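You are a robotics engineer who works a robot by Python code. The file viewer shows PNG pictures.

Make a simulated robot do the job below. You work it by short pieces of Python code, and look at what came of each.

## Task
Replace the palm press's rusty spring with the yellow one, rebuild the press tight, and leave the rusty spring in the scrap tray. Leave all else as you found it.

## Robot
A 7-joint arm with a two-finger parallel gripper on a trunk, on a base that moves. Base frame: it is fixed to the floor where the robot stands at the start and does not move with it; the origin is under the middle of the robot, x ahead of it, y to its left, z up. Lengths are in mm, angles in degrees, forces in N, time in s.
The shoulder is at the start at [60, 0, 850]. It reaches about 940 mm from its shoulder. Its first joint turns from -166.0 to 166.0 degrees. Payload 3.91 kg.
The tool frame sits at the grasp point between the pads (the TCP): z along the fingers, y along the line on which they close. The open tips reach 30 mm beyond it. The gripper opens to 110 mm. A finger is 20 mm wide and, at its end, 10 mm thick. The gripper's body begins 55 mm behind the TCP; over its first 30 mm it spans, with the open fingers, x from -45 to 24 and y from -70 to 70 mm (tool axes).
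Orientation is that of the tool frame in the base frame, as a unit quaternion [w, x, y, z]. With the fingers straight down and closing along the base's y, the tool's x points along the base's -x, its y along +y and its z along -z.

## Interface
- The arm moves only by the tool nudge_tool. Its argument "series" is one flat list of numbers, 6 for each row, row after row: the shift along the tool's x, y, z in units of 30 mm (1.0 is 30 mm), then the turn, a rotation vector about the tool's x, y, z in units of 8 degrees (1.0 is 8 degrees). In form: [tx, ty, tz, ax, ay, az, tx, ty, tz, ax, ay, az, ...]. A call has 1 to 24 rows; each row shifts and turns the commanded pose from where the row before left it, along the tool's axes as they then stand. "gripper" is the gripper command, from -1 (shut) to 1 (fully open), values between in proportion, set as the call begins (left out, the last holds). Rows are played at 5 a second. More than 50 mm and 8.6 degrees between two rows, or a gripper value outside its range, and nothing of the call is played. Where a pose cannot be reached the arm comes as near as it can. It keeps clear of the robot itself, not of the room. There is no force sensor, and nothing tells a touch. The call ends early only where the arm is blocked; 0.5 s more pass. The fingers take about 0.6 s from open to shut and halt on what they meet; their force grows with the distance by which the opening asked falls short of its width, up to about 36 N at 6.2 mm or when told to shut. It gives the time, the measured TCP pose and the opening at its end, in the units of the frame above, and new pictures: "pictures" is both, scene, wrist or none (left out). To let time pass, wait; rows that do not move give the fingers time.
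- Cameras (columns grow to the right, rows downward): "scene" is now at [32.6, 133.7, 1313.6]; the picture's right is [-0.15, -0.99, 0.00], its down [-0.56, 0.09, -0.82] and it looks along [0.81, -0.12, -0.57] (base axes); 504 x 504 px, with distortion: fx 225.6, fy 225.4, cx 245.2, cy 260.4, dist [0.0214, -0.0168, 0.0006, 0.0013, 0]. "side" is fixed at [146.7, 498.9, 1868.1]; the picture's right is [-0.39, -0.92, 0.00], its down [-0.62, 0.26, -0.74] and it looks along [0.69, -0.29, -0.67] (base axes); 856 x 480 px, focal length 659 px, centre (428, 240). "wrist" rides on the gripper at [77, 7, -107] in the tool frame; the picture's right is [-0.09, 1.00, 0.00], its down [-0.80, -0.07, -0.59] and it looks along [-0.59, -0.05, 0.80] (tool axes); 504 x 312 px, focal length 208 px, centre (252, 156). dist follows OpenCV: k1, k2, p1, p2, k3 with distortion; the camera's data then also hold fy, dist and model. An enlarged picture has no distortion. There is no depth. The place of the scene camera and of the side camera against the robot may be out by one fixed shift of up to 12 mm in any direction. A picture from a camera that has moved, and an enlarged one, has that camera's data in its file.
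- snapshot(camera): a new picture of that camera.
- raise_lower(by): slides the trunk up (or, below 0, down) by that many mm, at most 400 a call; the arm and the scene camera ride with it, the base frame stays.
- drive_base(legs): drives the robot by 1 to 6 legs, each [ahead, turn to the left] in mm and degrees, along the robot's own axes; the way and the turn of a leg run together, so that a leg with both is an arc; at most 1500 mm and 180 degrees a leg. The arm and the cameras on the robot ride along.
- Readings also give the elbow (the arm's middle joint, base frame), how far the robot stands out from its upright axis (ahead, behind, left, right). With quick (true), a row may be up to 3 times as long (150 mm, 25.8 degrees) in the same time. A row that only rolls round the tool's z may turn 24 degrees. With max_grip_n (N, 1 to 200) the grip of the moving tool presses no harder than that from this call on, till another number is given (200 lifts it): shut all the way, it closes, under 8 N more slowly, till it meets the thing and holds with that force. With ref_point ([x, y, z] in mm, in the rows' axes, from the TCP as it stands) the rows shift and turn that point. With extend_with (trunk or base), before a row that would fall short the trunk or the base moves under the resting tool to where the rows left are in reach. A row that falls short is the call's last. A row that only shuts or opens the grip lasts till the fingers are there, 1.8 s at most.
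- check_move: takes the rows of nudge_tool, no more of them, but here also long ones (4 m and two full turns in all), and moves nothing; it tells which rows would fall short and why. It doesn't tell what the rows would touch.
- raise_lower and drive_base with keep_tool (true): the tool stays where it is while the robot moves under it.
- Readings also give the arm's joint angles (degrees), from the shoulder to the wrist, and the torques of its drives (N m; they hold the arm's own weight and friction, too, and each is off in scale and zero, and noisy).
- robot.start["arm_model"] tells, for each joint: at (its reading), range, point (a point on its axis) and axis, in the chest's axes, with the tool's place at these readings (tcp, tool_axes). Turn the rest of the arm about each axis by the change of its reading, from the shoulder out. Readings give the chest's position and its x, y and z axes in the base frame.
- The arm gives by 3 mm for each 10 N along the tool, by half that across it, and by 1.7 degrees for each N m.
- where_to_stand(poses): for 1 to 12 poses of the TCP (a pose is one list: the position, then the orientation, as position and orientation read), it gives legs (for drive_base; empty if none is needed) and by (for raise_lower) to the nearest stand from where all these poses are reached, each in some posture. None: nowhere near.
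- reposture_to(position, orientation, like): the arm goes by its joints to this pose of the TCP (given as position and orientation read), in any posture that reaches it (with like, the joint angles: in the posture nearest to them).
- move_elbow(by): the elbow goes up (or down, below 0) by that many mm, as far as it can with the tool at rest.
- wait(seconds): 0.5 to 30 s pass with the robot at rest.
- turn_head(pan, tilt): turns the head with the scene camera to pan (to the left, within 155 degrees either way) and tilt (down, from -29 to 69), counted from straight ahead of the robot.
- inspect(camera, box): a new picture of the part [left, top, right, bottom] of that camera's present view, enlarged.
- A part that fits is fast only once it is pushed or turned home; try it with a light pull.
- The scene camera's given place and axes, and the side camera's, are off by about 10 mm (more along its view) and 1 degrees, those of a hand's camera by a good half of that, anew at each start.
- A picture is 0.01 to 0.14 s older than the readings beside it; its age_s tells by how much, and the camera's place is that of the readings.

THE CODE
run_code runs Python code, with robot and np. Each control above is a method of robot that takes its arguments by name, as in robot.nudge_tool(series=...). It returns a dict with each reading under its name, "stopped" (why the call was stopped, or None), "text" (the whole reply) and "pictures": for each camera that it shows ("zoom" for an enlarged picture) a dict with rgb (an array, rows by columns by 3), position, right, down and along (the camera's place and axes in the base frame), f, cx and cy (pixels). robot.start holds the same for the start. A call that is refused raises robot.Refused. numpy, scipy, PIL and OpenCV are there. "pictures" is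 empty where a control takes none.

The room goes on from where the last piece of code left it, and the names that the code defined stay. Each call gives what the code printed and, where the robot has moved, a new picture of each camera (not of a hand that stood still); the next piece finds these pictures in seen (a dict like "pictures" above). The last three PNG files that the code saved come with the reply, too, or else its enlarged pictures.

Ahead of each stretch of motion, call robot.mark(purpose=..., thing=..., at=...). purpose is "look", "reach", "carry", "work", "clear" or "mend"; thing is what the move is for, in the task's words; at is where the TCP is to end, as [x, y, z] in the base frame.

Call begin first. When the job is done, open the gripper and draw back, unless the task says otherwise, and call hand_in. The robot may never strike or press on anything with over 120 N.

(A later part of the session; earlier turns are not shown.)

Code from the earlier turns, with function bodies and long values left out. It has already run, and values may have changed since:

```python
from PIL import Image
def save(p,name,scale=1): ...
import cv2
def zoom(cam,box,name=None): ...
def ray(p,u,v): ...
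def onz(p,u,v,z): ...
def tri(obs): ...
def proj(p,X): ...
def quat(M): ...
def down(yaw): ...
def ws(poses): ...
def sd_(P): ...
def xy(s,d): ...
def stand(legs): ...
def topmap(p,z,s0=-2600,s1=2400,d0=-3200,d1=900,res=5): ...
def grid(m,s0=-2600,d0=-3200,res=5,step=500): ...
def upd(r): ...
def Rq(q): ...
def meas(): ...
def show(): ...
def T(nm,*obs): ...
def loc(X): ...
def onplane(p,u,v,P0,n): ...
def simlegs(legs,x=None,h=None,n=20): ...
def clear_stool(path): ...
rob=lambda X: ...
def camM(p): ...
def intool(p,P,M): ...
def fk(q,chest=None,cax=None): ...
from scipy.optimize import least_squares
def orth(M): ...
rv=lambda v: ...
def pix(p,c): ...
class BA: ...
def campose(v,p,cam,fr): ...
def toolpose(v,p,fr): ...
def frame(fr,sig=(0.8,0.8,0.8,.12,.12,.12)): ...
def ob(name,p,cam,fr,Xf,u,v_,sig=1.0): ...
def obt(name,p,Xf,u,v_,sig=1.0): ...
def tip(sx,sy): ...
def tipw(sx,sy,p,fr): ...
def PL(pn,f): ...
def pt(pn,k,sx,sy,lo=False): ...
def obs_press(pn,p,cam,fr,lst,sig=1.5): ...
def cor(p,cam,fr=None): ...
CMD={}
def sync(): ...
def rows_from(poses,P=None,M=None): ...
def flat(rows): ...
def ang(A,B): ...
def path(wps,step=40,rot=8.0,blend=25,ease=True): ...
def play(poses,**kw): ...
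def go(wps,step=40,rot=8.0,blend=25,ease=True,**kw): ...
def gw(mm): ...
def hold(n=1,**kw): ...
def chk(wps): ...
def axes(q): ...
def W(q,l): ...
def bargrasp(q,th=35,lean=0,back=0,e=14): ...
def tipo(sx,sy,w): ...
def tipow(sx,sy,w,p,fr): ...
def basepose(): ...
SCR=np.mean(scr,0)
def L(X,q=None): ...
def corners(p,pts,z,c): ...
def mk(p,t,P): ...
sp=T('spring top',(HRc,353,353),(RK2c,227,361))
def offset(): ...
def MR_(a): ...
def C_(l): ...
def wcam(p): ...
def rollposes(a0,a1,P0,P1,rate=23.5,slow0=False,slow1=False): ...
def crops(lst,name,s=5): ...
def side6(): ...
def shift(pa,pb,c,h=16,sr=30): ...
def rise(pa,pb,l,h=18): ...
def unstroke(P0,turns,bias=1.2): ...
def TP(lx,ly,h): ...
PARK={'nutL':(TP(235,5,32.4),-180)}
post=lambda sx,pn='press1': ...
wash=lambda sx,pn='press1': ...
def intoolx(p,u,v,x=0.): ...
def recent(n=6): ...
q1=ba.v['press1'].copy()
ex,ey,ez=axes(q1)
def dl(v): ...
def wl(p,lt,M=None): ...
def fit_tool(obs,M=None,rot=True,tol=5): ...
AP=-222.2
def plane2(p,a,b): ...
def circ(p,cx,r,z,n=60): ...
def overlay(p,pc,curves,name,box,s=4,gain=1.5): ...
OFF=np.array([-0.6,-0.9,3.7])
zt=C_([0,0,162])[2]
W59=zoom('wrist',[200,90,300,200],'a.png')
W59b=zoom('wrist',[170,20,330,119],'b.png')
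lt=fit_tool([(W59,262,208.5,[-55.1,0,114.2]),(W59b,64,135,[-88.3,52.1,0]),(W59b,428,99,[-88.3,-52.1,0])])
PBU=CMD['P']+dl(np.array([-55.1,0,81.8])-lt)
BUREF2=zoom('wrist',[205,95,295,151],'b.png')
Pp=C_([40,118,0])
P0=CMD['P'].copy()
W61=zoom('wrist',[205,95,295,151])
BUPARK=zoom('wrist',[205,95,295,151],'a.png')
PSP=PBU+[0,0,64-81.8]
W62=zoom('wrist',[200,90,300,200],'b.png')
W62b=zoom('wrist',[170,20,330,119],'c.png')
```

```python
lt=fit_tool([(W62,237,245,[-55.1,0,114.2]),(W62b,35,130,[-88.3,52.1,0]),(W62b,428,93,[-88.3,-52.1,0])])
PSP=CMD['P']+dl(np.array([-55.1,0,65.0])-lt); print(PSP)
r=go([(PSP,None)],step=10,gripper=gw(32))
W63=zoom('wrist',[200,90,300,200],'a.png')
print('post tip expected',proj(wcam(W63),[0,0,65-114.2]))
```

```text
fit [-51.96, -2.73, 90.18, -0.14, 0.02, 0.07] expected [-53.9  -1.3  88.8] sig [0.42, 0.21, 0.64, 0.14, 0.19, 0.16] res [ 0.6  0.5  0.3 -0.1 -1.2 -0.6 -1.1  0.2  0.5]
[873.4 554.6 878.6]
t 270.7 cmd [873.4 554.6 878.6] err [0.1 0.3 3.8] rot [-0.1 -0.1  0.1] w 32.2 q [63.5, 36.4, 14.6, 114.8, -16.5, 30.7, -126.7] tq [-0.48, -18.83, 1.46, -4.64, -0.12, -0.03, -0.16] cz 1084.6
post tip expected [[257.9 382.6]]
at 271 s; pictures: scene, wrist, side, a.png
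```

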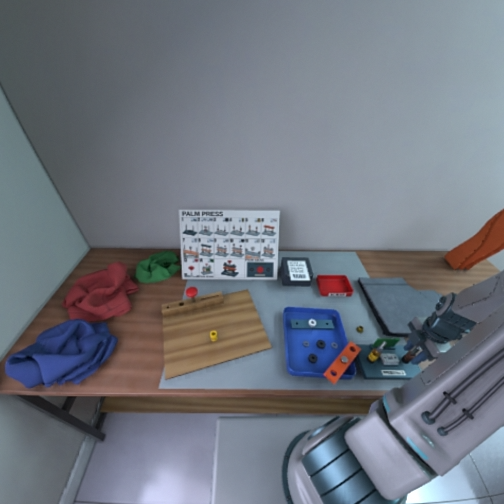

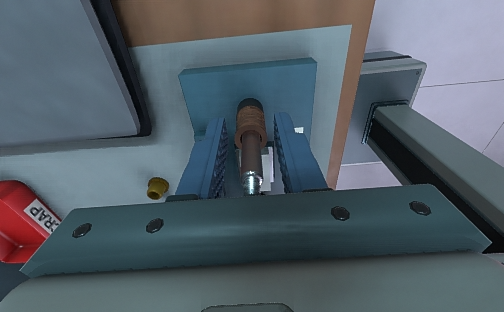

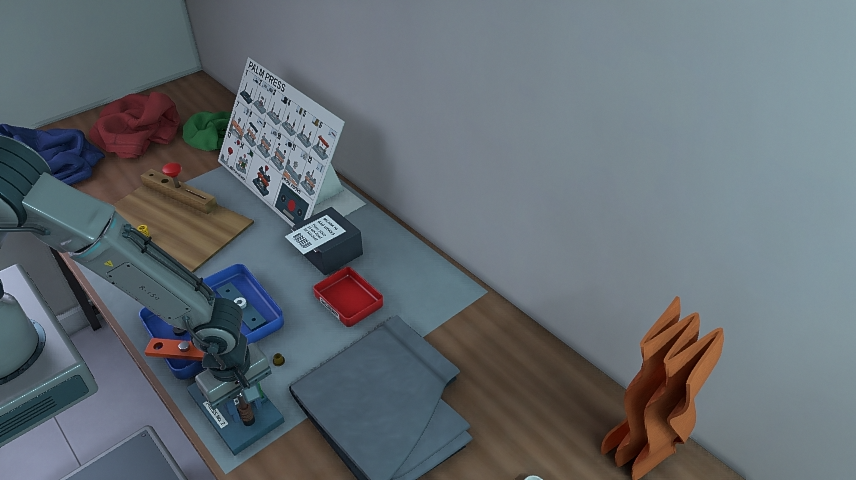

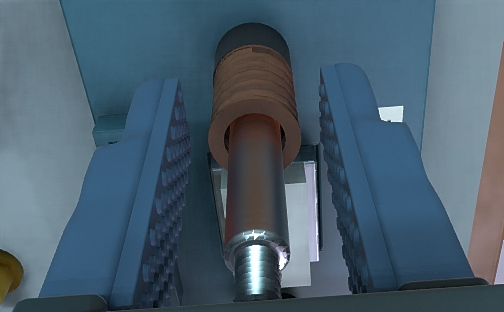

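```python
r=hold(1,gripper=-1)
SPREF=zoom('wrist',[205,90,295,160],'a.png')
Ps=np.r_[SCR[:2],849.5]; mk('carry','rusty spring',Ps)
r=go([(PSP+[0,0,106],None)],step=16)
SPREF2=zoom('wrist',[205,90,295,160]); S64=zoom('side',[195,350,295,440],'b.png')
r=go([(PSP+[0,0,112]+15*ey,None),(np.r_[Ps[:2],PSP[2]+70],None),(Ps+[0,0,16],None)],step=45,blend=45)
W65=robot.snapshot(camera='wrist')['pictures']['wrist']; S65=zoom('side',[300,245,400,335],'c.png')
```

```text
t 271.3 cmd [873.4 554.6 878.6] err [0.1 0.1 3.8] rot [-0.1 -0.1  0.1] w 20.3 q [63.5, 36.4, 14.5, 114.8, -16.5, 30.7, -126.7] tq [-0.1, -18.2, 1.73, -4.61, -0.11, 0.09, -0.18] cz 1084.6
t 273.4 cmd [873.4 554.6 984.6] err [-0.4 -0.9  4. ] rot [-0.1 -0.1  0.1] w 20.3 q [67.7, 24.9, 19.5, 112.2, -11.2, 44.7, -131.2] tq [-0.35, -16.14, 1.42, -6.4, -0.15, 0.12, -0.17] cz 1084.6
t 276.1 cmd [1101.2  291.9  865.5] err [-2.7 -3.8  2.9] rot [-0.1 -0.1  0.1] w 20.3 q [30.0, 60.5, 17.0, 66.2, -17.8, 55.5, -100.5] tq [-0.24, -27.13, 2.62, -6.28, -0.05, 0.1, -0.2] cz 1084.6
at 276 s; pictures: scene, wrist, side, a.png, b.png, c.png
```

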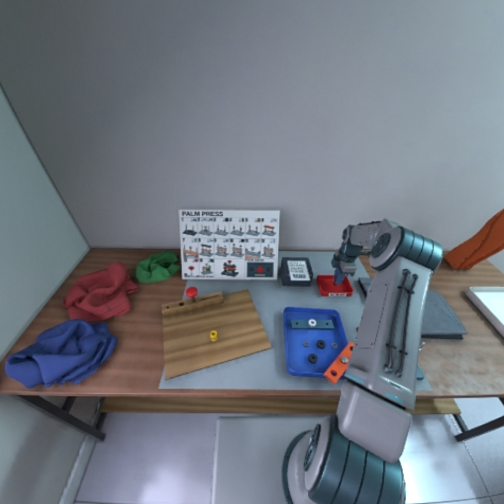

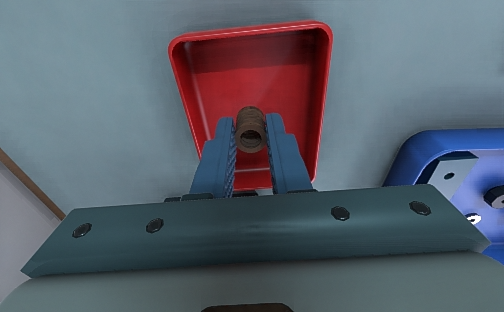

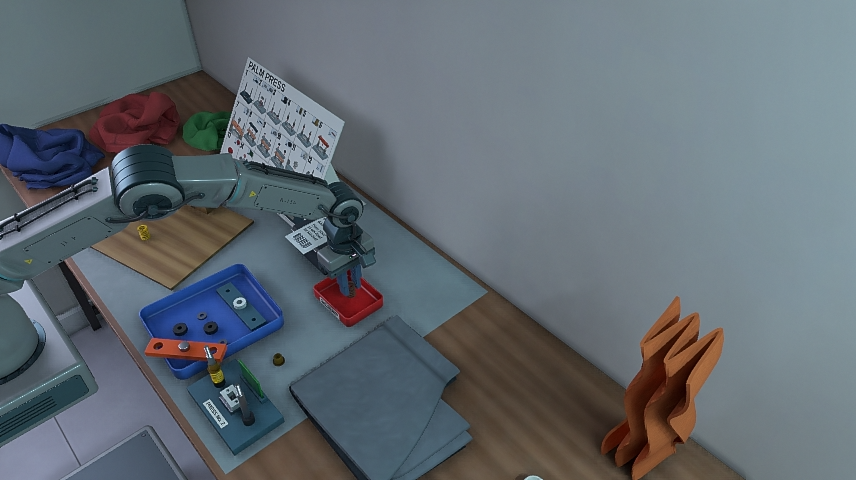

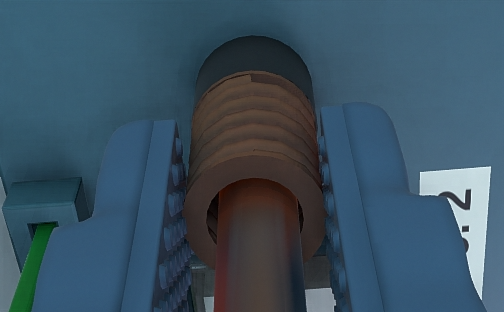

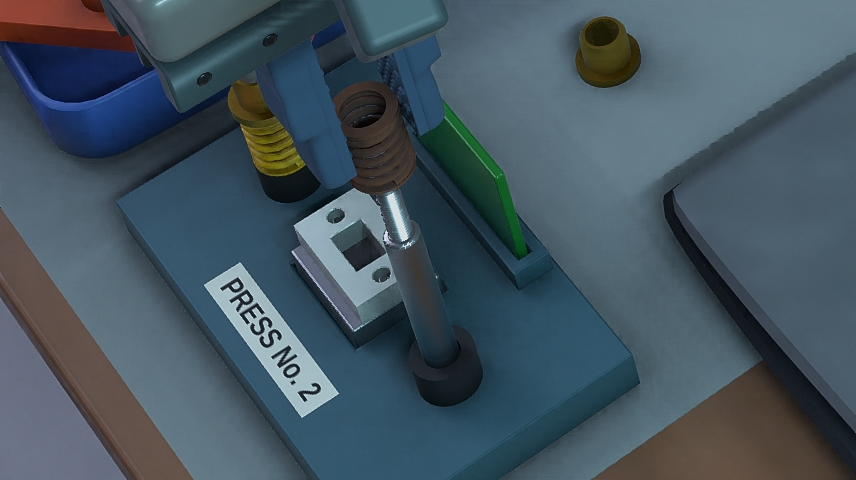

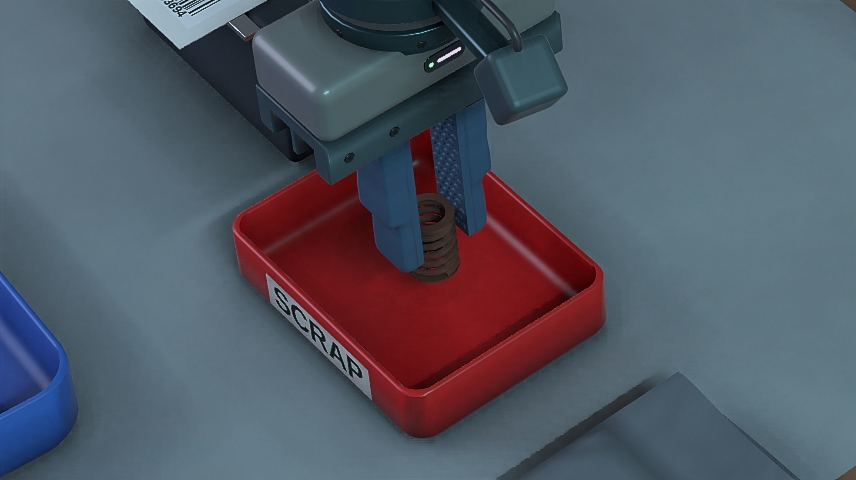

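```python
r=go([(Ps+[0,0,-1.2],None)],step=6)
mk('clear','rusty spring',Ps+[0,0,70])
r=hold(1,gripper=gw(36))
W66=zoom('wrist',[205,90,295,160]); print('on release',shift(SPREF2,W66,(255,215),45))
PY=sp+[0,0,18.5]-OFF; mk('reach','yellow spring',PY)
r=go([(Ps+[0,0,85],None),(PY+[0,0,80],None),(PY+[0,0,26],None)],step=46,blend=40)
W67=zoom('wrist',[205,75,295,140],'a.png'); S67=zoom('side',[90,170,200,255],'b.png'); S67b=zoom('side',[300,255,400,335],'c.png')
```

```text
t 277.2 cmd [1101.2  291.9  848.3] err [-1.5 -1.4  5.1] rot [-0.1 -0.1  0.1] w 20.3 q [29.8, 62.0, 16.7, 66.1, -18.0, 54.2, -100.3] tq [-0.68, -26.56, 2.07, -6.53, -0.12, -0.02, -0.07] cz 1084.6
t 277.8 cmd [1101.2  291.9  848.3] err [-1.1 -1.4  4.9] rot [-0.1 -0.1  0.1] w 36.3 q [29.7, 62.0, 16.7, 66.1, -18.0, 54.2, -100.3] tq [0.03, -26.42, 2.56, -6.77, -0.11, 0.16, -0.17] cz 1084.6
on release (array([ 0.3, -6.7], dtype=float32), 0.9572902917861938)
t 281.5 cmd [1484.3  685.8  879.1] err [ 1.6 -3.4  3.3] rot [ 0.   0.  -0.2] w 36.3 q [-21.1, 36.1, 17.4, 116.2, -20.2, 30.7, -36.4] tq [-0.6, -18.03, 1.62, -4.45, -0.13, -0.02, -0.19] cz 1084.6
at 281 s; pictures: scene, wrist, side, a.png, b.png, c.png
```

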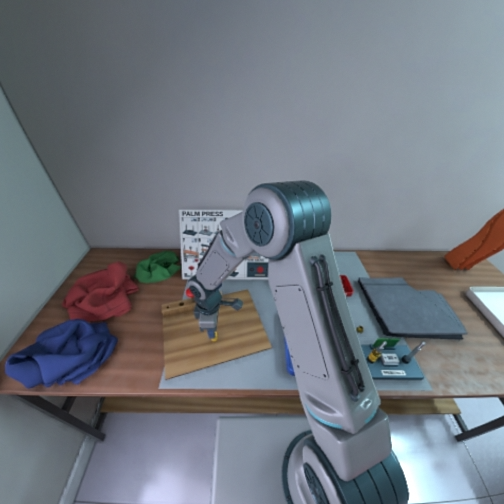

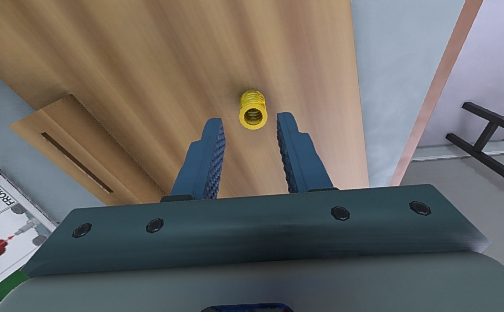

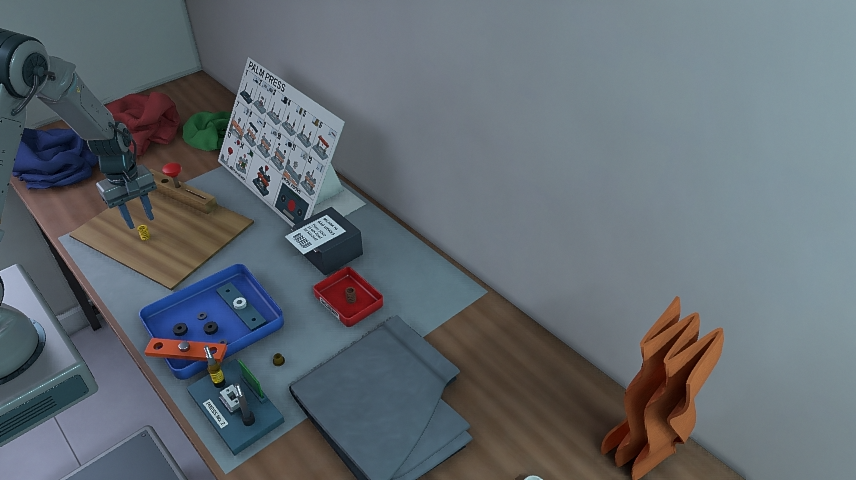

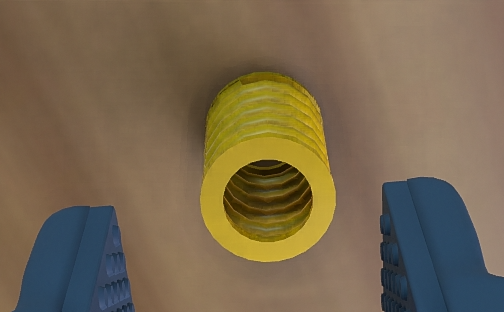

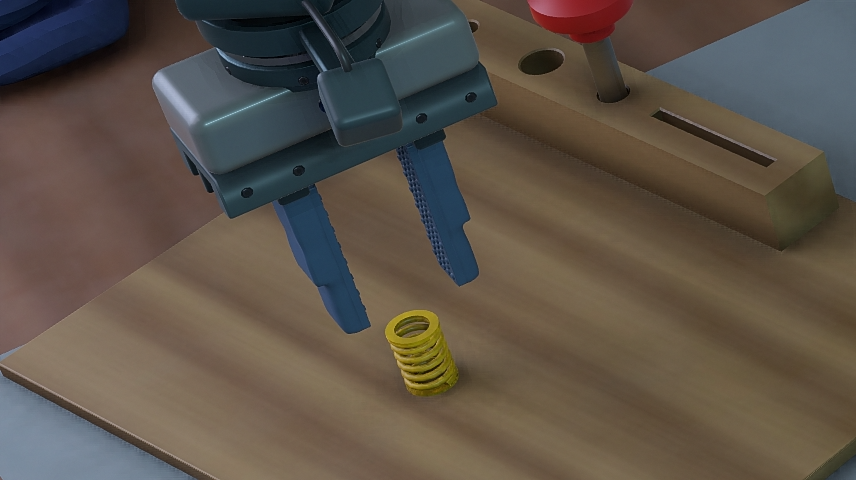

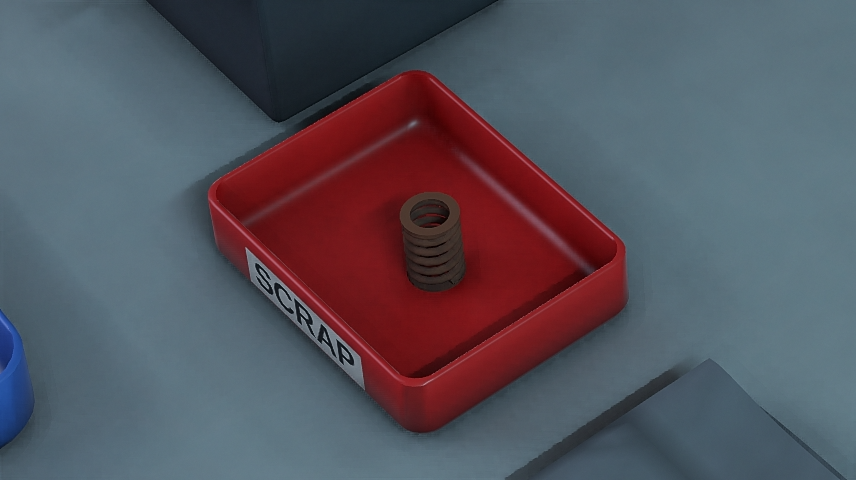

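```python
def width_at(p,ul,ur,v,z): w=wcam(p); return np.linalg.norm(onz(w,ul,v,z)-onz(w,ur,v,z))
print('rusty d',width_at(W63,208.5,301,137,18.5))
for z in (42,44,46,48): 
    w=wcam(W67); print(z,width_at(W67,200.5,336.5,200,z),0.5*(onz(w,264,137,z)+onz(w,270,262,z)),0.5*(onz(w,200.5,200,z)+onz(w,336.5,197,z)))
# side camera, relative to the fingertips
Sc=cor(S67,'side'); Pt=CMD['P']+OFF; Mt=CMD['M']
pred=proj(Sc,np.array([Pt+Mt@[9.7,19,30],Pt+Mt@[9.7,-19,30]])); print(pred)
d=np.mean([np.array([370,326])-pred[0],np.array([458,286])-pred[1]],0); print(d)
X,e=tri([(Sc,412.5-d[0],325-d[1]),(wl(W67,L(Pt)),268,201)]); print(Mt.T@(X-Pt),e)
```

```text
rusty d 21.54573755094107
42 20.968530977016627 [ 2.5  2.5 42. ] [ 3.1  2.8 42. ]
44 21.265555043515473 [ 1.6  2.5 44. ] [ 2.1  2.8 44. ]
46 21.562579110014315 [ 0.6  2.5 46. ] [ 1.2  2.7 46. ]
48 21.859603176513154 [-0.3  2.4 48. ] [ 0.2  2.7 48. ]
[[369.1 332.2]
 [456.5 292.4]]
[ 1.2 -6.3]
[ 1.5  2.2 44.9] [0.5, 0.5]
at 281 s; pictures: none, as the robot has not moved
```

```python
PY=CMD['P']+CMD['M']@np.array([1.2,2.5,26.8])
r=go([(PY,None)],step=11,gripper=gw(32))
r=hold(1,gripper=-1)
W68=zoom('wrist',[205,90,295,160],'a.png')
mk('carry','yellow spring',PSP)
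Ph=PSP+[0,0,106]
r=go([(np.r_[PY[:2],PY[2]+70],None),(Ph+150*ex+25*ey+[0,0,18],None),(Ph+[0,0,16],None),(Ph,None)],step=45,blend=40)
W69=zoom('wrist',[205,90,295,160],'b.png'); W69b=zoom('wrist',[180,20,320,107]); S69=zoom('side',[195,350,295,440],'c.png')
```

```text
t 282.7 cmd [1482.3  687.8  852.3] err [-1.3 -2.2  3.9] rot [ 0.  0. -0.] w 32.5 q [-22.6, 39.1, 15.5, 116.6, -21.7, 27.1, -35.0] tq [-1.03, -18.87, 1.61, -4.3, -0.14, 0.01, -0.16] cz 1084.6
t 283.2 cmd [1482.3  687.8  852.3] err [-1.1 -2.2  3.7] rot [-0.   0.1 -0. ] w 19.1 q [-22.6, 39.2, 15.5, 116.5, -21.7, 27.1, -35.0] tq [0.01, -18.72, 1.56, -3.68, -0.08, 0.07, -0.2] cz 1084.6
t 287.1 cmd [873.4 554.6 984.6] err [-1.3 -0.6  6.1] rot [-0.   0.1 -0. ] w 19.1 q [57.9, 23.9, 7.6, 111.8, -4.6, 44.6, -136.9] tq [-0.66, -17.56, 0.96, -5.81, -0.14, 0.01, -0.17] cz 1084.6
at 287 s; pictures: scene, wrist, side, a.png, b.png, c.png
```

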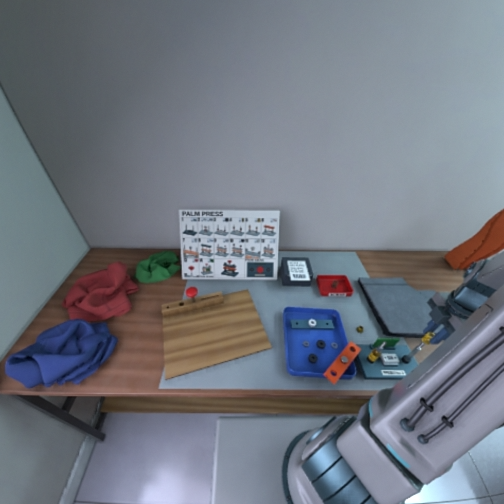

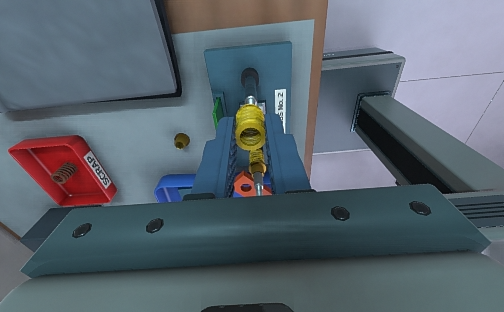

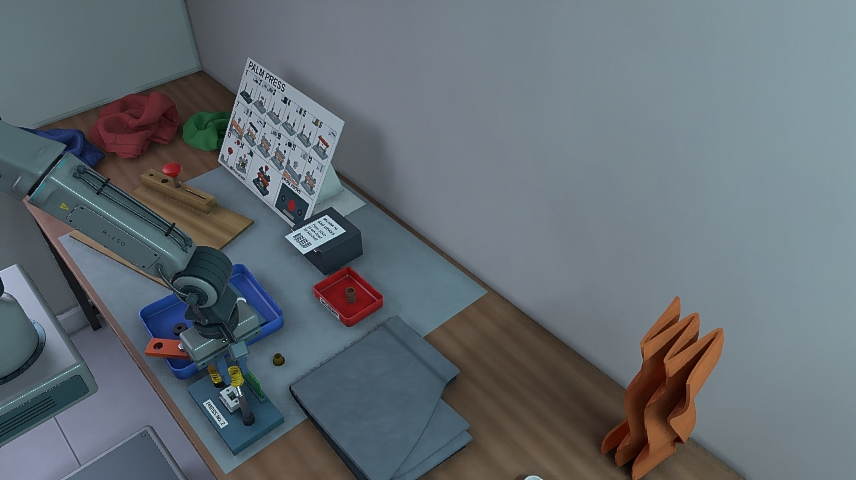

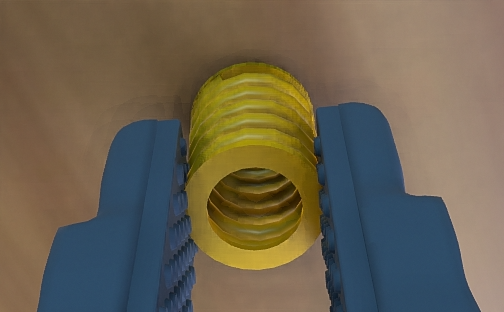

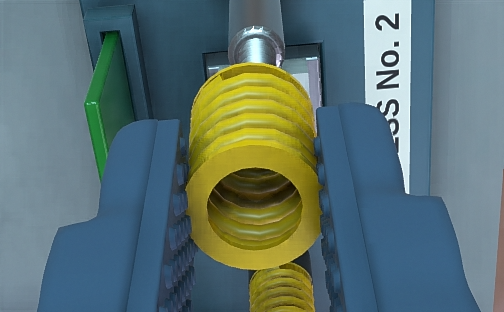

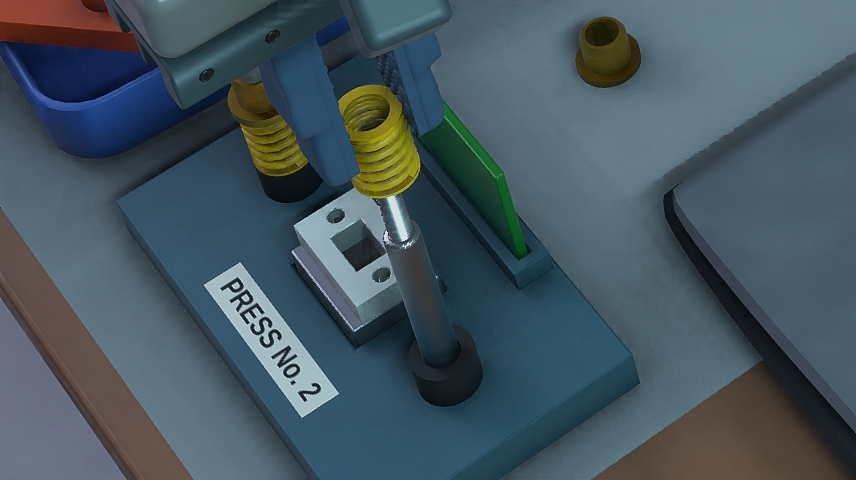

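```python
save(W69b,'a.png'); crops([(SPREF2,(170,0,340,290),1.6),(W69,(170,0,340,290),1.2)],'b.png',3)
print('post shoulder shift',shift(SPREF2,W69,(250,35),25,25),'guard',shift(SPREF2,W69,(95,95),22,25),'label',shift(SPREF2,W69,(390,50),25,25))
print('hand in side',shift(S64,S69,(268,38),14),'spring', proj(cor(S69,'side'),W(q1,[-55.1,0,152])))
```

```text
post shoulder shift (array([-0.7,  3.5], dtype=float32), 0.9663326144218445) guard (array([0.5, 3.2], dtype=float32), 0.990410566329956) label (array([-3.3,  2.9], dtype=float32), 0.9886804819107056)
hand in side (array([ 2.1, -3.3], dtype=float32), 0.9720121026039124) spring [[361.2 110.5]]
at 287 s; pictures: a.png, b.png
```

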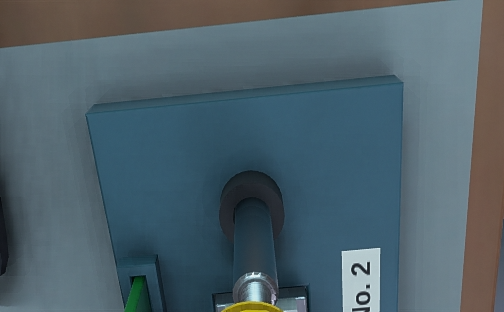

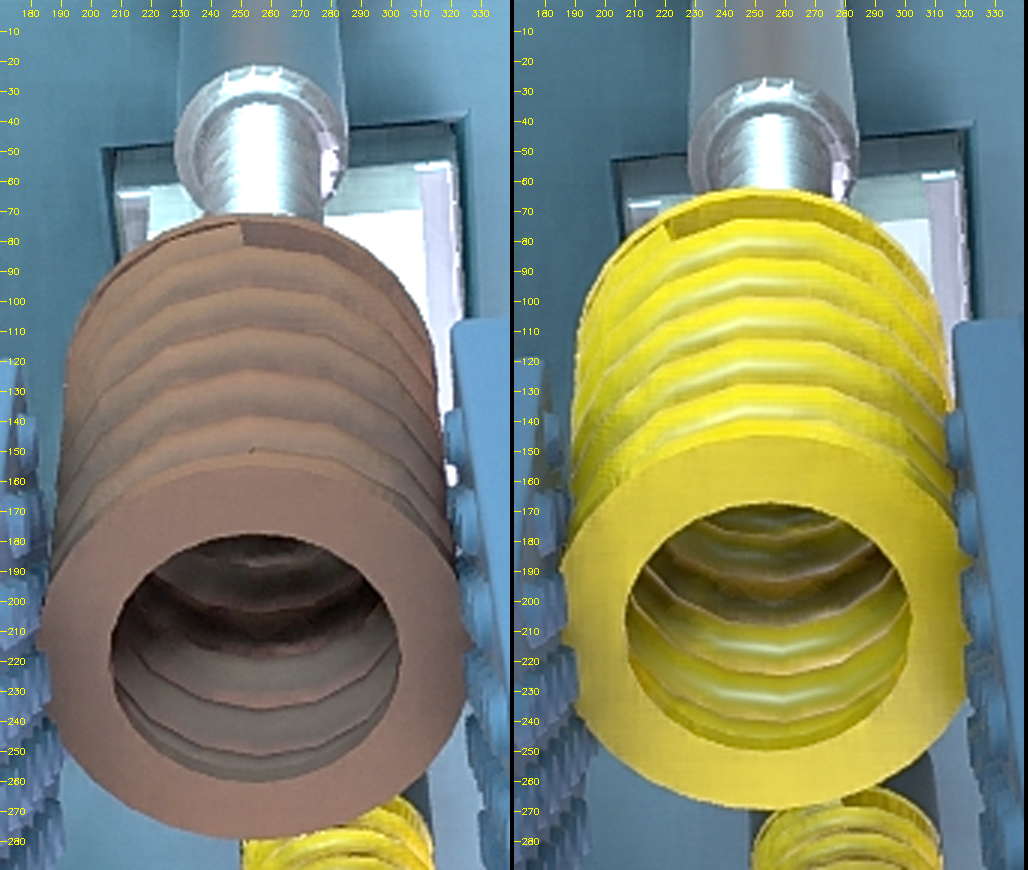

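```python
lt=fit_tool([(W69b,86,114,[-88.3,52.1,0]),(W69b,403,83,[-88.3,-52.1,0]),(W69,256,56,[-55.1,0,86])])
w=wcam(W69)
def spring_fit(p,top,bot,r=10.75,Ls=30.5):
    w=wcam(p); t=np.linspace(0,2*np.pi,720)
    def F(x):
        out=[]
        for pts,z,rr in ((top,x[2],7.3),(bot,x[2]+Ls,r)):
            c=proj(w,np.stack([x[0]+rr*np.cos(t),x[1]+rr*np.sin(t),z+0*t],1))
            out+=[np.min(np.linalg.norm(c-q,axis=1)) for q in pts]
        return out
    o=least_squares(F,[0.5,0,19],diff_step=1e-2); return o.x,o.fun
print('rusty',spring_fit(SPREF2,[(207,219),(303,217),(254,177.5),(256,260)],[(252,71)]))
print('yellow',spring_fit(W69,[(207.5,208),(302.5,206),(254,167),(256,250)],[(252,62)]))
print(onz(w,255,210,19.5),onz(wcam(SPREF2),255,220.5,18.5))
```

```text
fit [-58.85, 0.82, 172.42, -0.0, -0.02, 0.02] expected [-57.1   1.4 169.6] sig [0.69, 0.44, 1.36, 0.17, 0.18, 0.17] res [-0.2  0.3  0.1 -0.   0.  -0.1 -0.  -0.1  0.1]
rusty (array([-2.9, -0. , 19.7]), array([0.6, 0.6, 0.7, 0.1, 0.7]))
yellow (array([-1.7,  0.1, 20.8]), array([1.1, 1. , 0.7, 0.1, 0.8]))
[-1.   0.1 19.5] [-2.3  0.  18.5]
at 287 s; pictures: none, as the robot has not moved
```

```python
P1=CMD['P']+1.8*ex-0.7*ey
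r=go([(P1+[0,0,-5],None),(P1+[0,0,-31],None)],step=9,blend=3)
W70=zoom('wrist',[205,70,295,140]); W70b=zoom('wrist',[180,20,320,107],'a.png'); S70=zoom('side',[195,350,295,440])
crops([(W70,(170,20,340,310),1.2),(S70,(320,120,450,330),1.2)],'b.png',3)
```

```text
t 288.5 cmd [874.9 555.9 953.6] err [ 1.2 -2.   5.2] rot [ 0.  0. -0.] w 19.1 q [57.3, 26.8, 7.3, 113.6, -5.3, 39.9, -136.0] tq [-0.52, -18.2, 0.47, -5.73, -0.06, -0.03, -0.19] cz 1084.6
at 288 s; pictures: scene, wrist, side, a.png, b.png
```

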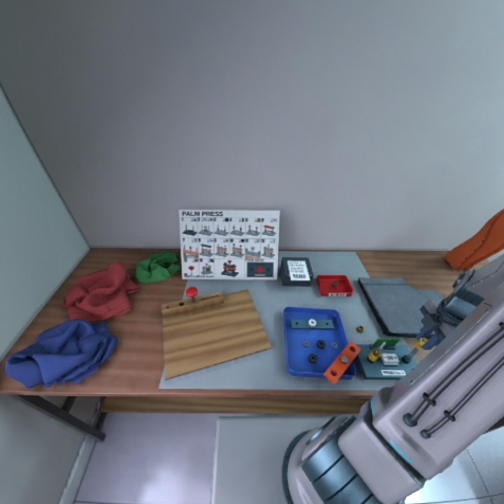

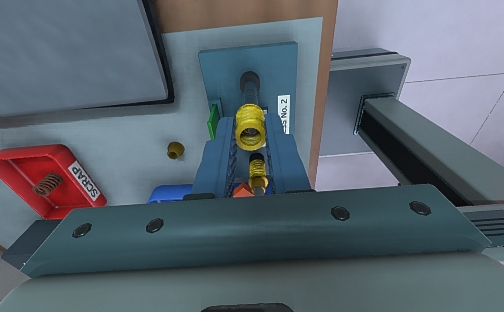

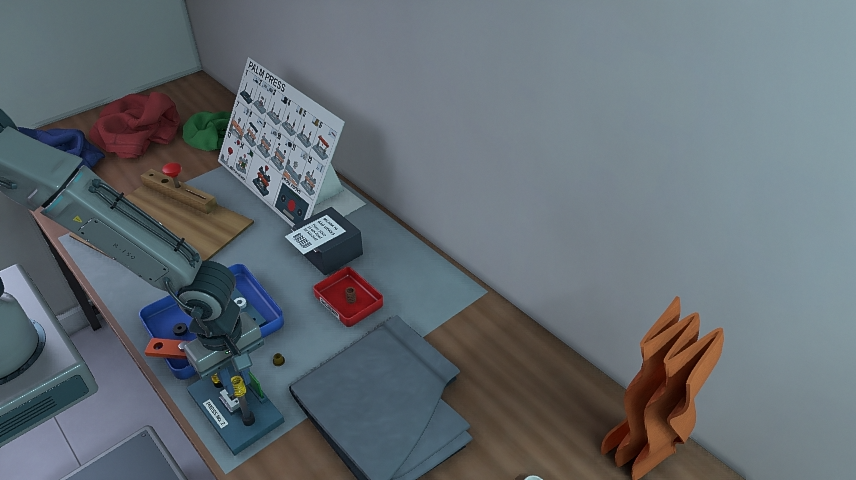

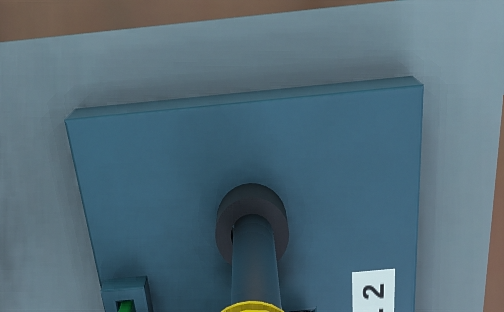

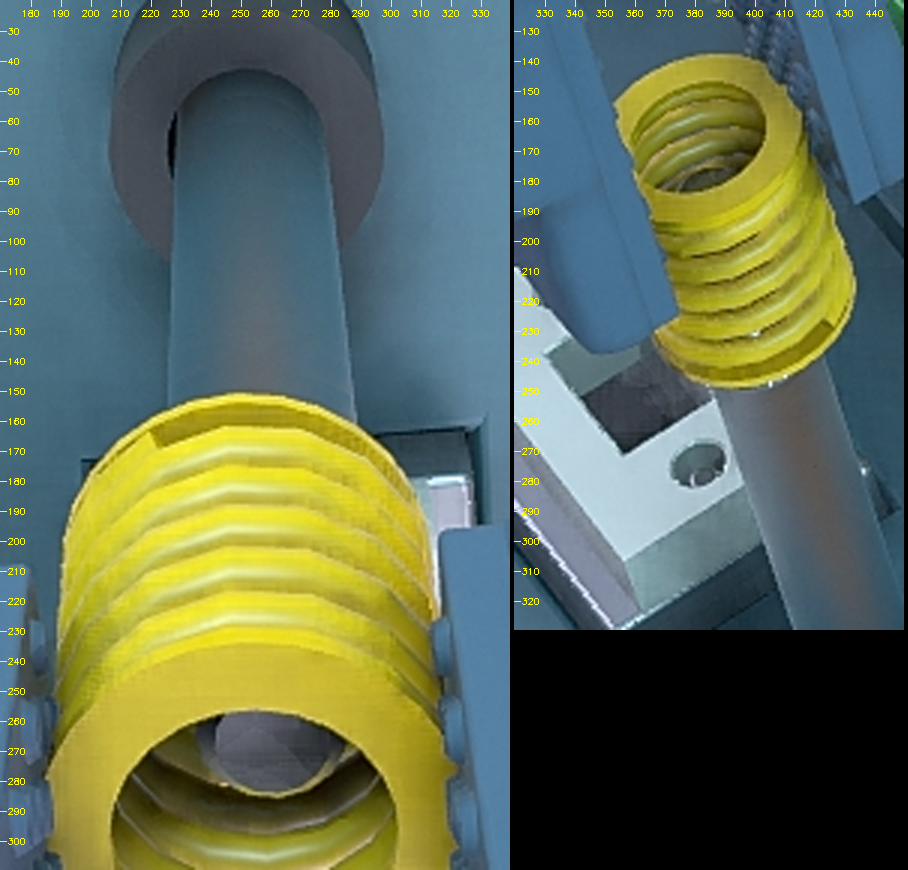

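```python
lt=fit_tool([(W70b,64,121,[-88.3,52.1,0]),(W70b,424,86,[-88.3,-52.1,0]),(W70,261,266.5,[-55.1,0,114.2])])
sx=-1.6; tgt=np.array([-55.1+sx,0,lt[2]]); print('correction',tgt-lt)
P1=CMD['P']+dl(tgt-lt)
r=go([(P1+[0,0,-1.5],None),(P1+[0,0,-18],None)],step=4,blend=1)
W71=zoom('wrist',[205,90,295,160],'a.png'); print('spring in grip',shift(W69,W71,(255,120),40,25)); S71=zoom('side',[195,350,295,440],'b.png')
```

```text
fit [-54.9, 1.24, 141.09, 0.02, 0.15, 0.02] expected [-55.3   0.7 138.6] sig [0.57, 0.25, 0.98, 0.14, 0.18, 0.17] res [ 1.5 -0.7 -1.1 -0.9 -0.2  0.8  0.1  1.1  0.1]
correction [-1.8 -1.2  0. ]
t 289.9 cmd [872.8 556.4 935.6] err [ 0.5 -0.1  5.1] rot [-0.1 -0.  -0. ] w 19.1 q [57.6, 28.8, 7.1, 114.3, -5.6, 37.2, -136.2] tq [0.22, -17.1, -0.69, -4.09, -0.35, 0.36, -0.18] cz 1084.6
spring in grip (array([0.2, 0. ], dtype=float32), 0.9521881937980652)
at 290 s; pictures: scene, wrist, side, a.png, b.png
```

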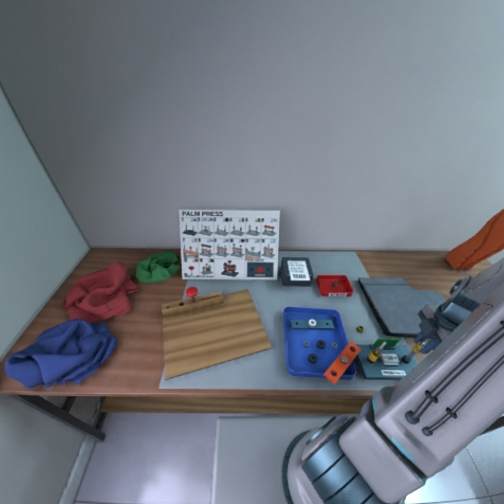

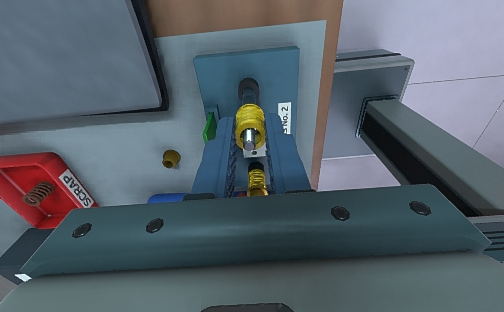

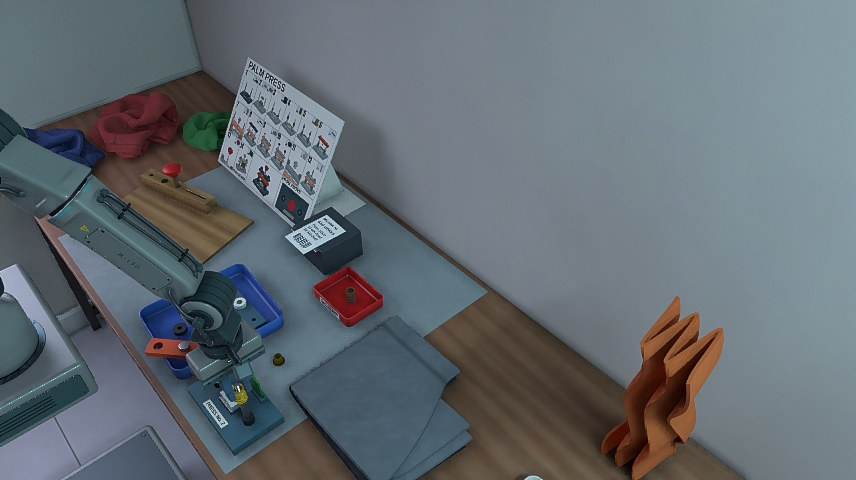

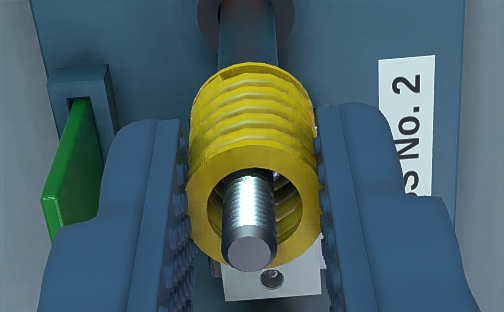

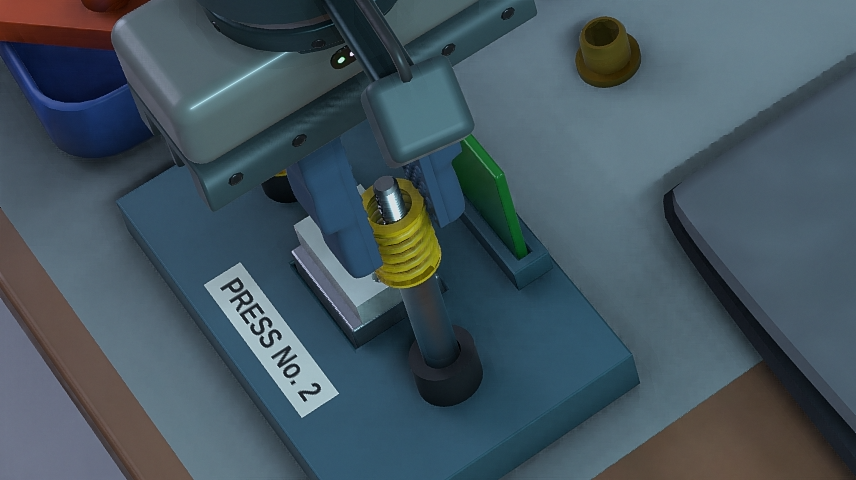

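```python
mk('work','yellow spring',CMD['P']+[0,0,-56.5])
r=go([(CMD['P']+0.6*ey+0.3*ex+[0,0,-56.8],None)],step=10)
W72=zoom('wrist',[205,90,295,160],'a.png'); print('spring in grip',shift(W69,W72,(255,120),40,25)); S72=zoom('side',[195,365,295,440],'b.png')
```

```text
t 291.6 cmd [873.2 556.  878.8] err [ 0.1 -0.8  5.6] rot [ 0.1  0.1 -0.2] w 19.1 q [56.5, 35.6, 6.0, 114.5, -7.3, 30.3, -134.6] tq [-0.8, -15.98, 0.4, -3.44, -0.13, -0.3, -0.15] cz 1086.6
spring in grip (array([0.4, 0.1], dtype=float32), 0.9058051705360413)
at 292 s; pictures: scene, wrist, side, a.png, b.png
```

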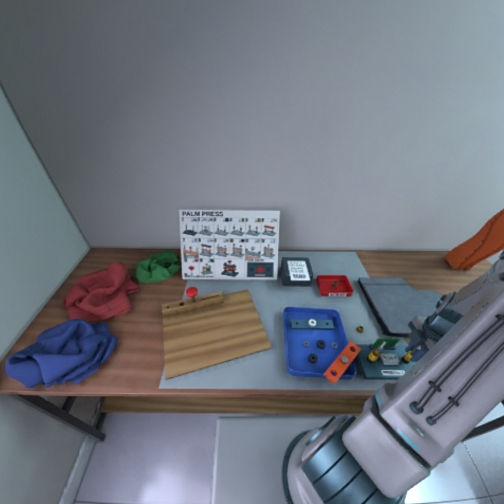

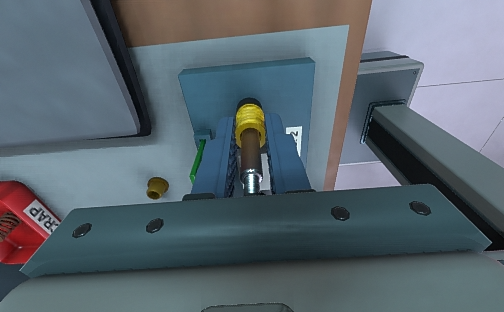

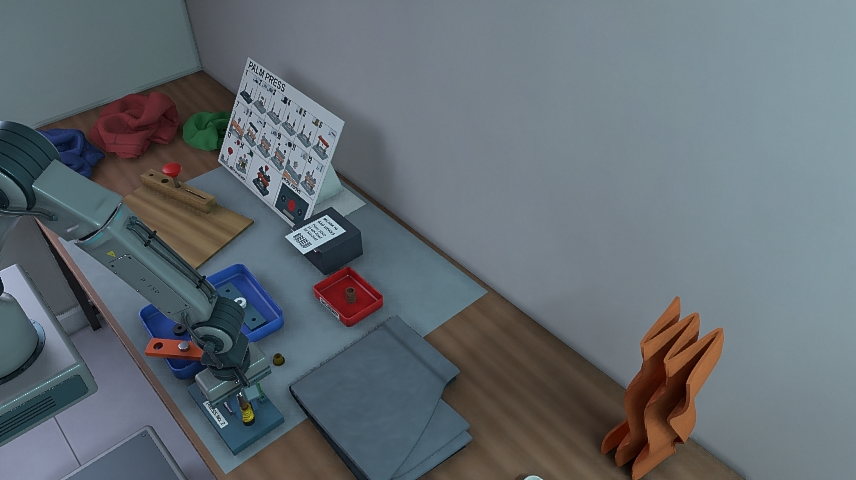

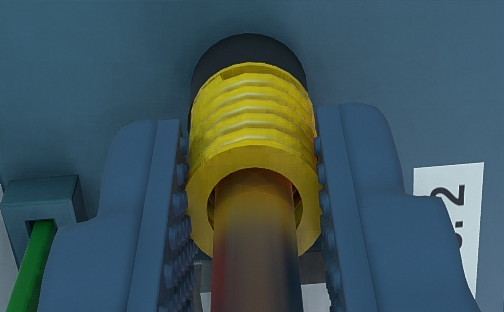

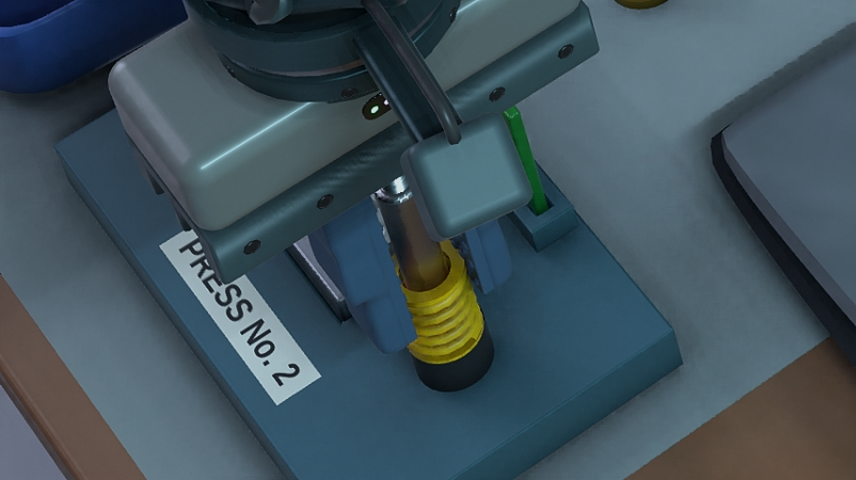

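```python
mk('clear','yellow spring',CMD['P']+[0,0,90])
r=hold(1,gripper=gw(34))
Pp=PARK['bush'][0]; mk('reach','right bush',Pp)
P0=CMD['P'].copy()
r=go([(P0+[0,0,94],None),(np.r_[Pp[:2],P0[2]+80],None),(Pp+[0,0,16],None)],step=40,blend=16)
W73=zoom('wrist',[205,85,295,141],'a.png'); S73=zoom('side',[195,350,295,440],'b.png')
```

```text
t 292.2 cmd [873.2 556.  878.8] err [ 0.9 -0.6  3.3] rot [ 0.1  0.1 -0.2] w 34.1 q [56.5, 35.8, 6.0, 114.7, -7.3, 30.0, -134.5] tq [-0.34, -19.17, 0.45, -4.12, -0.06, -0.07, -0.15] cz 1086.0
t 294.5 cmd [1003.1  475.9  849.2] err [-2.3 -3.5  2.9] rot [ 0.2  0.2 -0.2] w 34.1 q [38.4, 41.9, 6.5, 109.2, -9.0, 29.7, -114.9] tq [-0.32, -21.18, 0.5, -4.26, -0.09, -0.02, -0.22] cz 1086.1
at 295 s; pictures: scene, wrist, side, a.png, b.png
```

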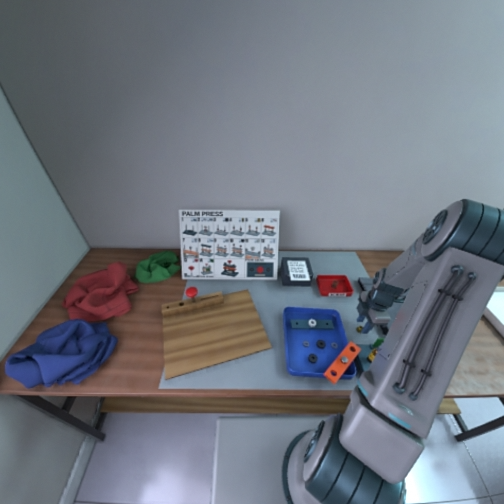

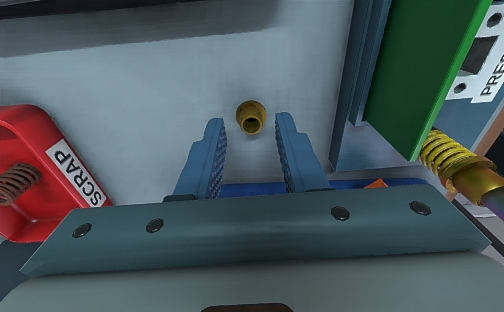

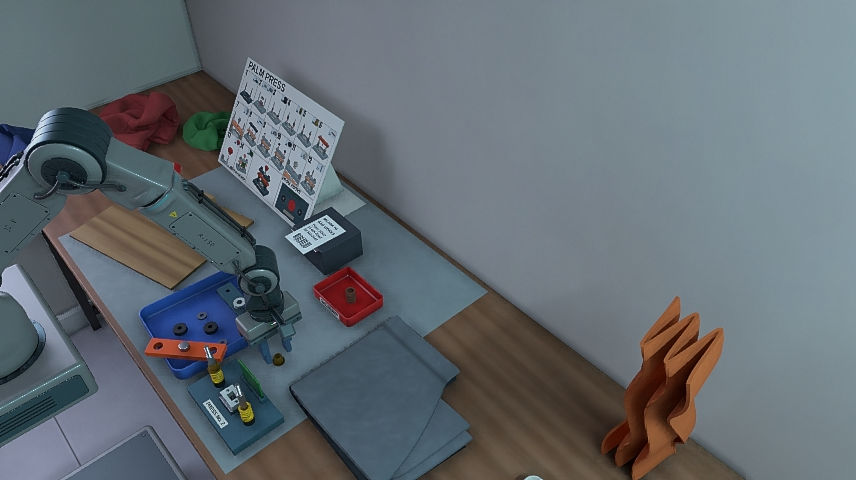

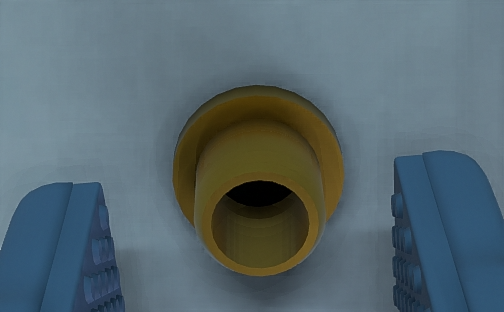

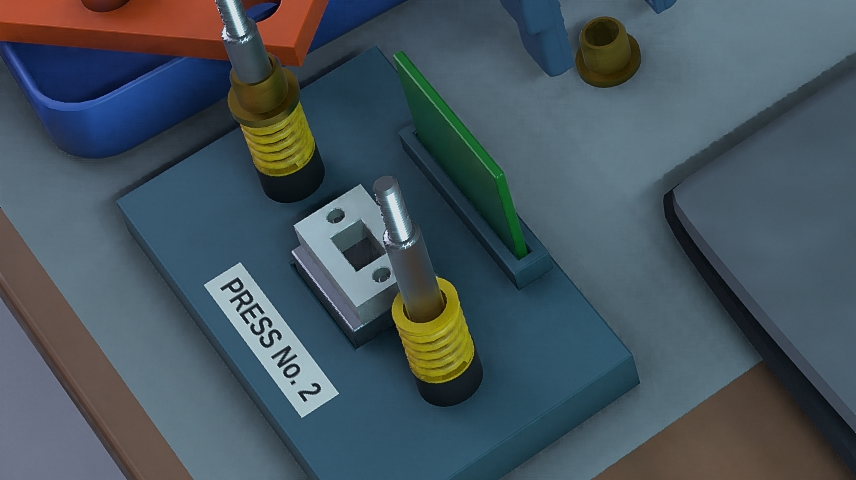

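```python
from scipy.ndimage import map_coordinates, gaussian_filter
def projn(w,X):
    c=(X-w['position'])@np.stack([w['right'],w['down'],w['along']],1); return np.stack([w['cx']+w['f']*c[:,0]/c[:,2],w['cy']+w['f']*c[:,1]/c[:,2]],1)
PIXOFF=0.0
def circfit(p,x0,circs,free_r=False,fixz=False,sr=(7,4,2.5),name=None,zsig=None):
    """circs: (r,dz,a0,a1[,dx]); angles from the tool's +x (towards the camera) to +y"""
    w=wcam(p); img=[gaussian_filter(p['rgb'][...,k].astype(float),0.8) for k in range(3)]
    x=np.array(x0,float); rs=np.array([c_[0] for c_ in circs],float)
    def pts(x,rs,i,t):
        dx=circs[i][4] if len(circs[i])>4 else 0
        return projn(w,np.stack([x[0]+dx+rs[i]*np.cos(t),x[1]+rs[i]*np.sin(t),x[2]+circs[i][1]+0*t],1))
    for s in sr:
        data=[]
        for i,c_ in enumerate(circs):
            t=np.radians(np.arange(c_[2],c_[3]+0.1,4.)); q=pts(x,rs,i,t); tg=pts(x,rs,i,t+1e-3)-q; n=np.stack([tg[:,1],-tg[:,0]],1); n/=np.linalg.norm(n,axis=1)[:,None]
            ds=np.arange(-s-0.5,s+0.51,0.25); S=q[:,None]+ds[None,:,None]*n[:,None]
            g=np.sqrt(sum(np.gradient(map_coordinates(im,[S[...,1],S[...,0]],order=3,mode='nearest'),axis=1)**2 for im in img))
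            j=g[:,2:-2].argmax(1)+2; e=q+ds[j][:,None]*n
            ok=(e[:,0]>1)&(e[:,0]<p['rgb'].shape[1]-2)&(e[:,1]>1)&(e[:,1]<p['rgb'].shape[0]-2)
            data.append((i,t[ok],e[ok],n[ok]))
        def F(y):
            xx=np.r_[y[:2],x0[2] if fixz else y[2]]; rr=y[3:] if free_r else rs
            out=[((pts(xx,rr,i,t)-e)*n).sum(1) for i,t,e,n in data]
            if zsig: out.append([(y[2]-x0[2])/zsig*2])
            return np.concatenate(out)
        o=least_squares(F,np.r_[x,rs] if free_r else x,loss='cauchy',f_scale=0.7)
        x=np.r_[o.x[:2],x0[2] if fixz else o.x[2]]; 
        if free_r: rs=o.x[3:]
    print('circ',x.round(2).tolist(),'r',rs.round(2).tolist(),'mad',np.median(np.abs(o.fun)).round(2))
    if name:
        a=cv2.resize(np.clip(255*(p['rgb']/255.*1.4)**0.8,0,255).astype(np.uint8),None,fx=2,fy=2,interpolation=cv2.INTER_CUBIC)
        for i,t,e,n in data:
            for u,v in pts(x,rs,i,t): cv2.circle(a,(int(round(2*u+0.5)),int(round(2*v+0.5))),1,(0,255,0),-1)
        Image.fromarray(a).save(name)
    return x,rs
xb,rb=circfit(BUPARK,[-1.2,0,21.3],[(7,0,0,356),(12.3,11.5,-100,-45),(12.3,11.5,45,100),(12.3,15.5,-30,30)],free_r=True,fixz=True,name='a.png')
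BUC=[(rb[0],0,0,356),(rb[1],11.5,-100,-45),(rb[2],11.5,45,100),(rb[3],15.5,-30,30)]
x1,_=circfit(W73,onz(wcam(W73),260,226,38),BUC,name='b.png')
x2,_=circfit(BUREF2,[-1.2,0,20],[(rb[0],0,0,356),(rb[3],15.5,-30,30)],name='c.png')
```

```text
circ [-1.13, 0.02, 21.3] r [7.01, 12.1, 12.69, 12.23] mad 0.87
circ [-1.91, 0.7, 36.3] r [7.01, 12.1, 12.69, 12.23] mad 0.88
circ [-1.29, -0.23, 19.41] r [7.01, 12.23] mad 1.02
at 295 s; pictures: a.png, b.png, c.png
```

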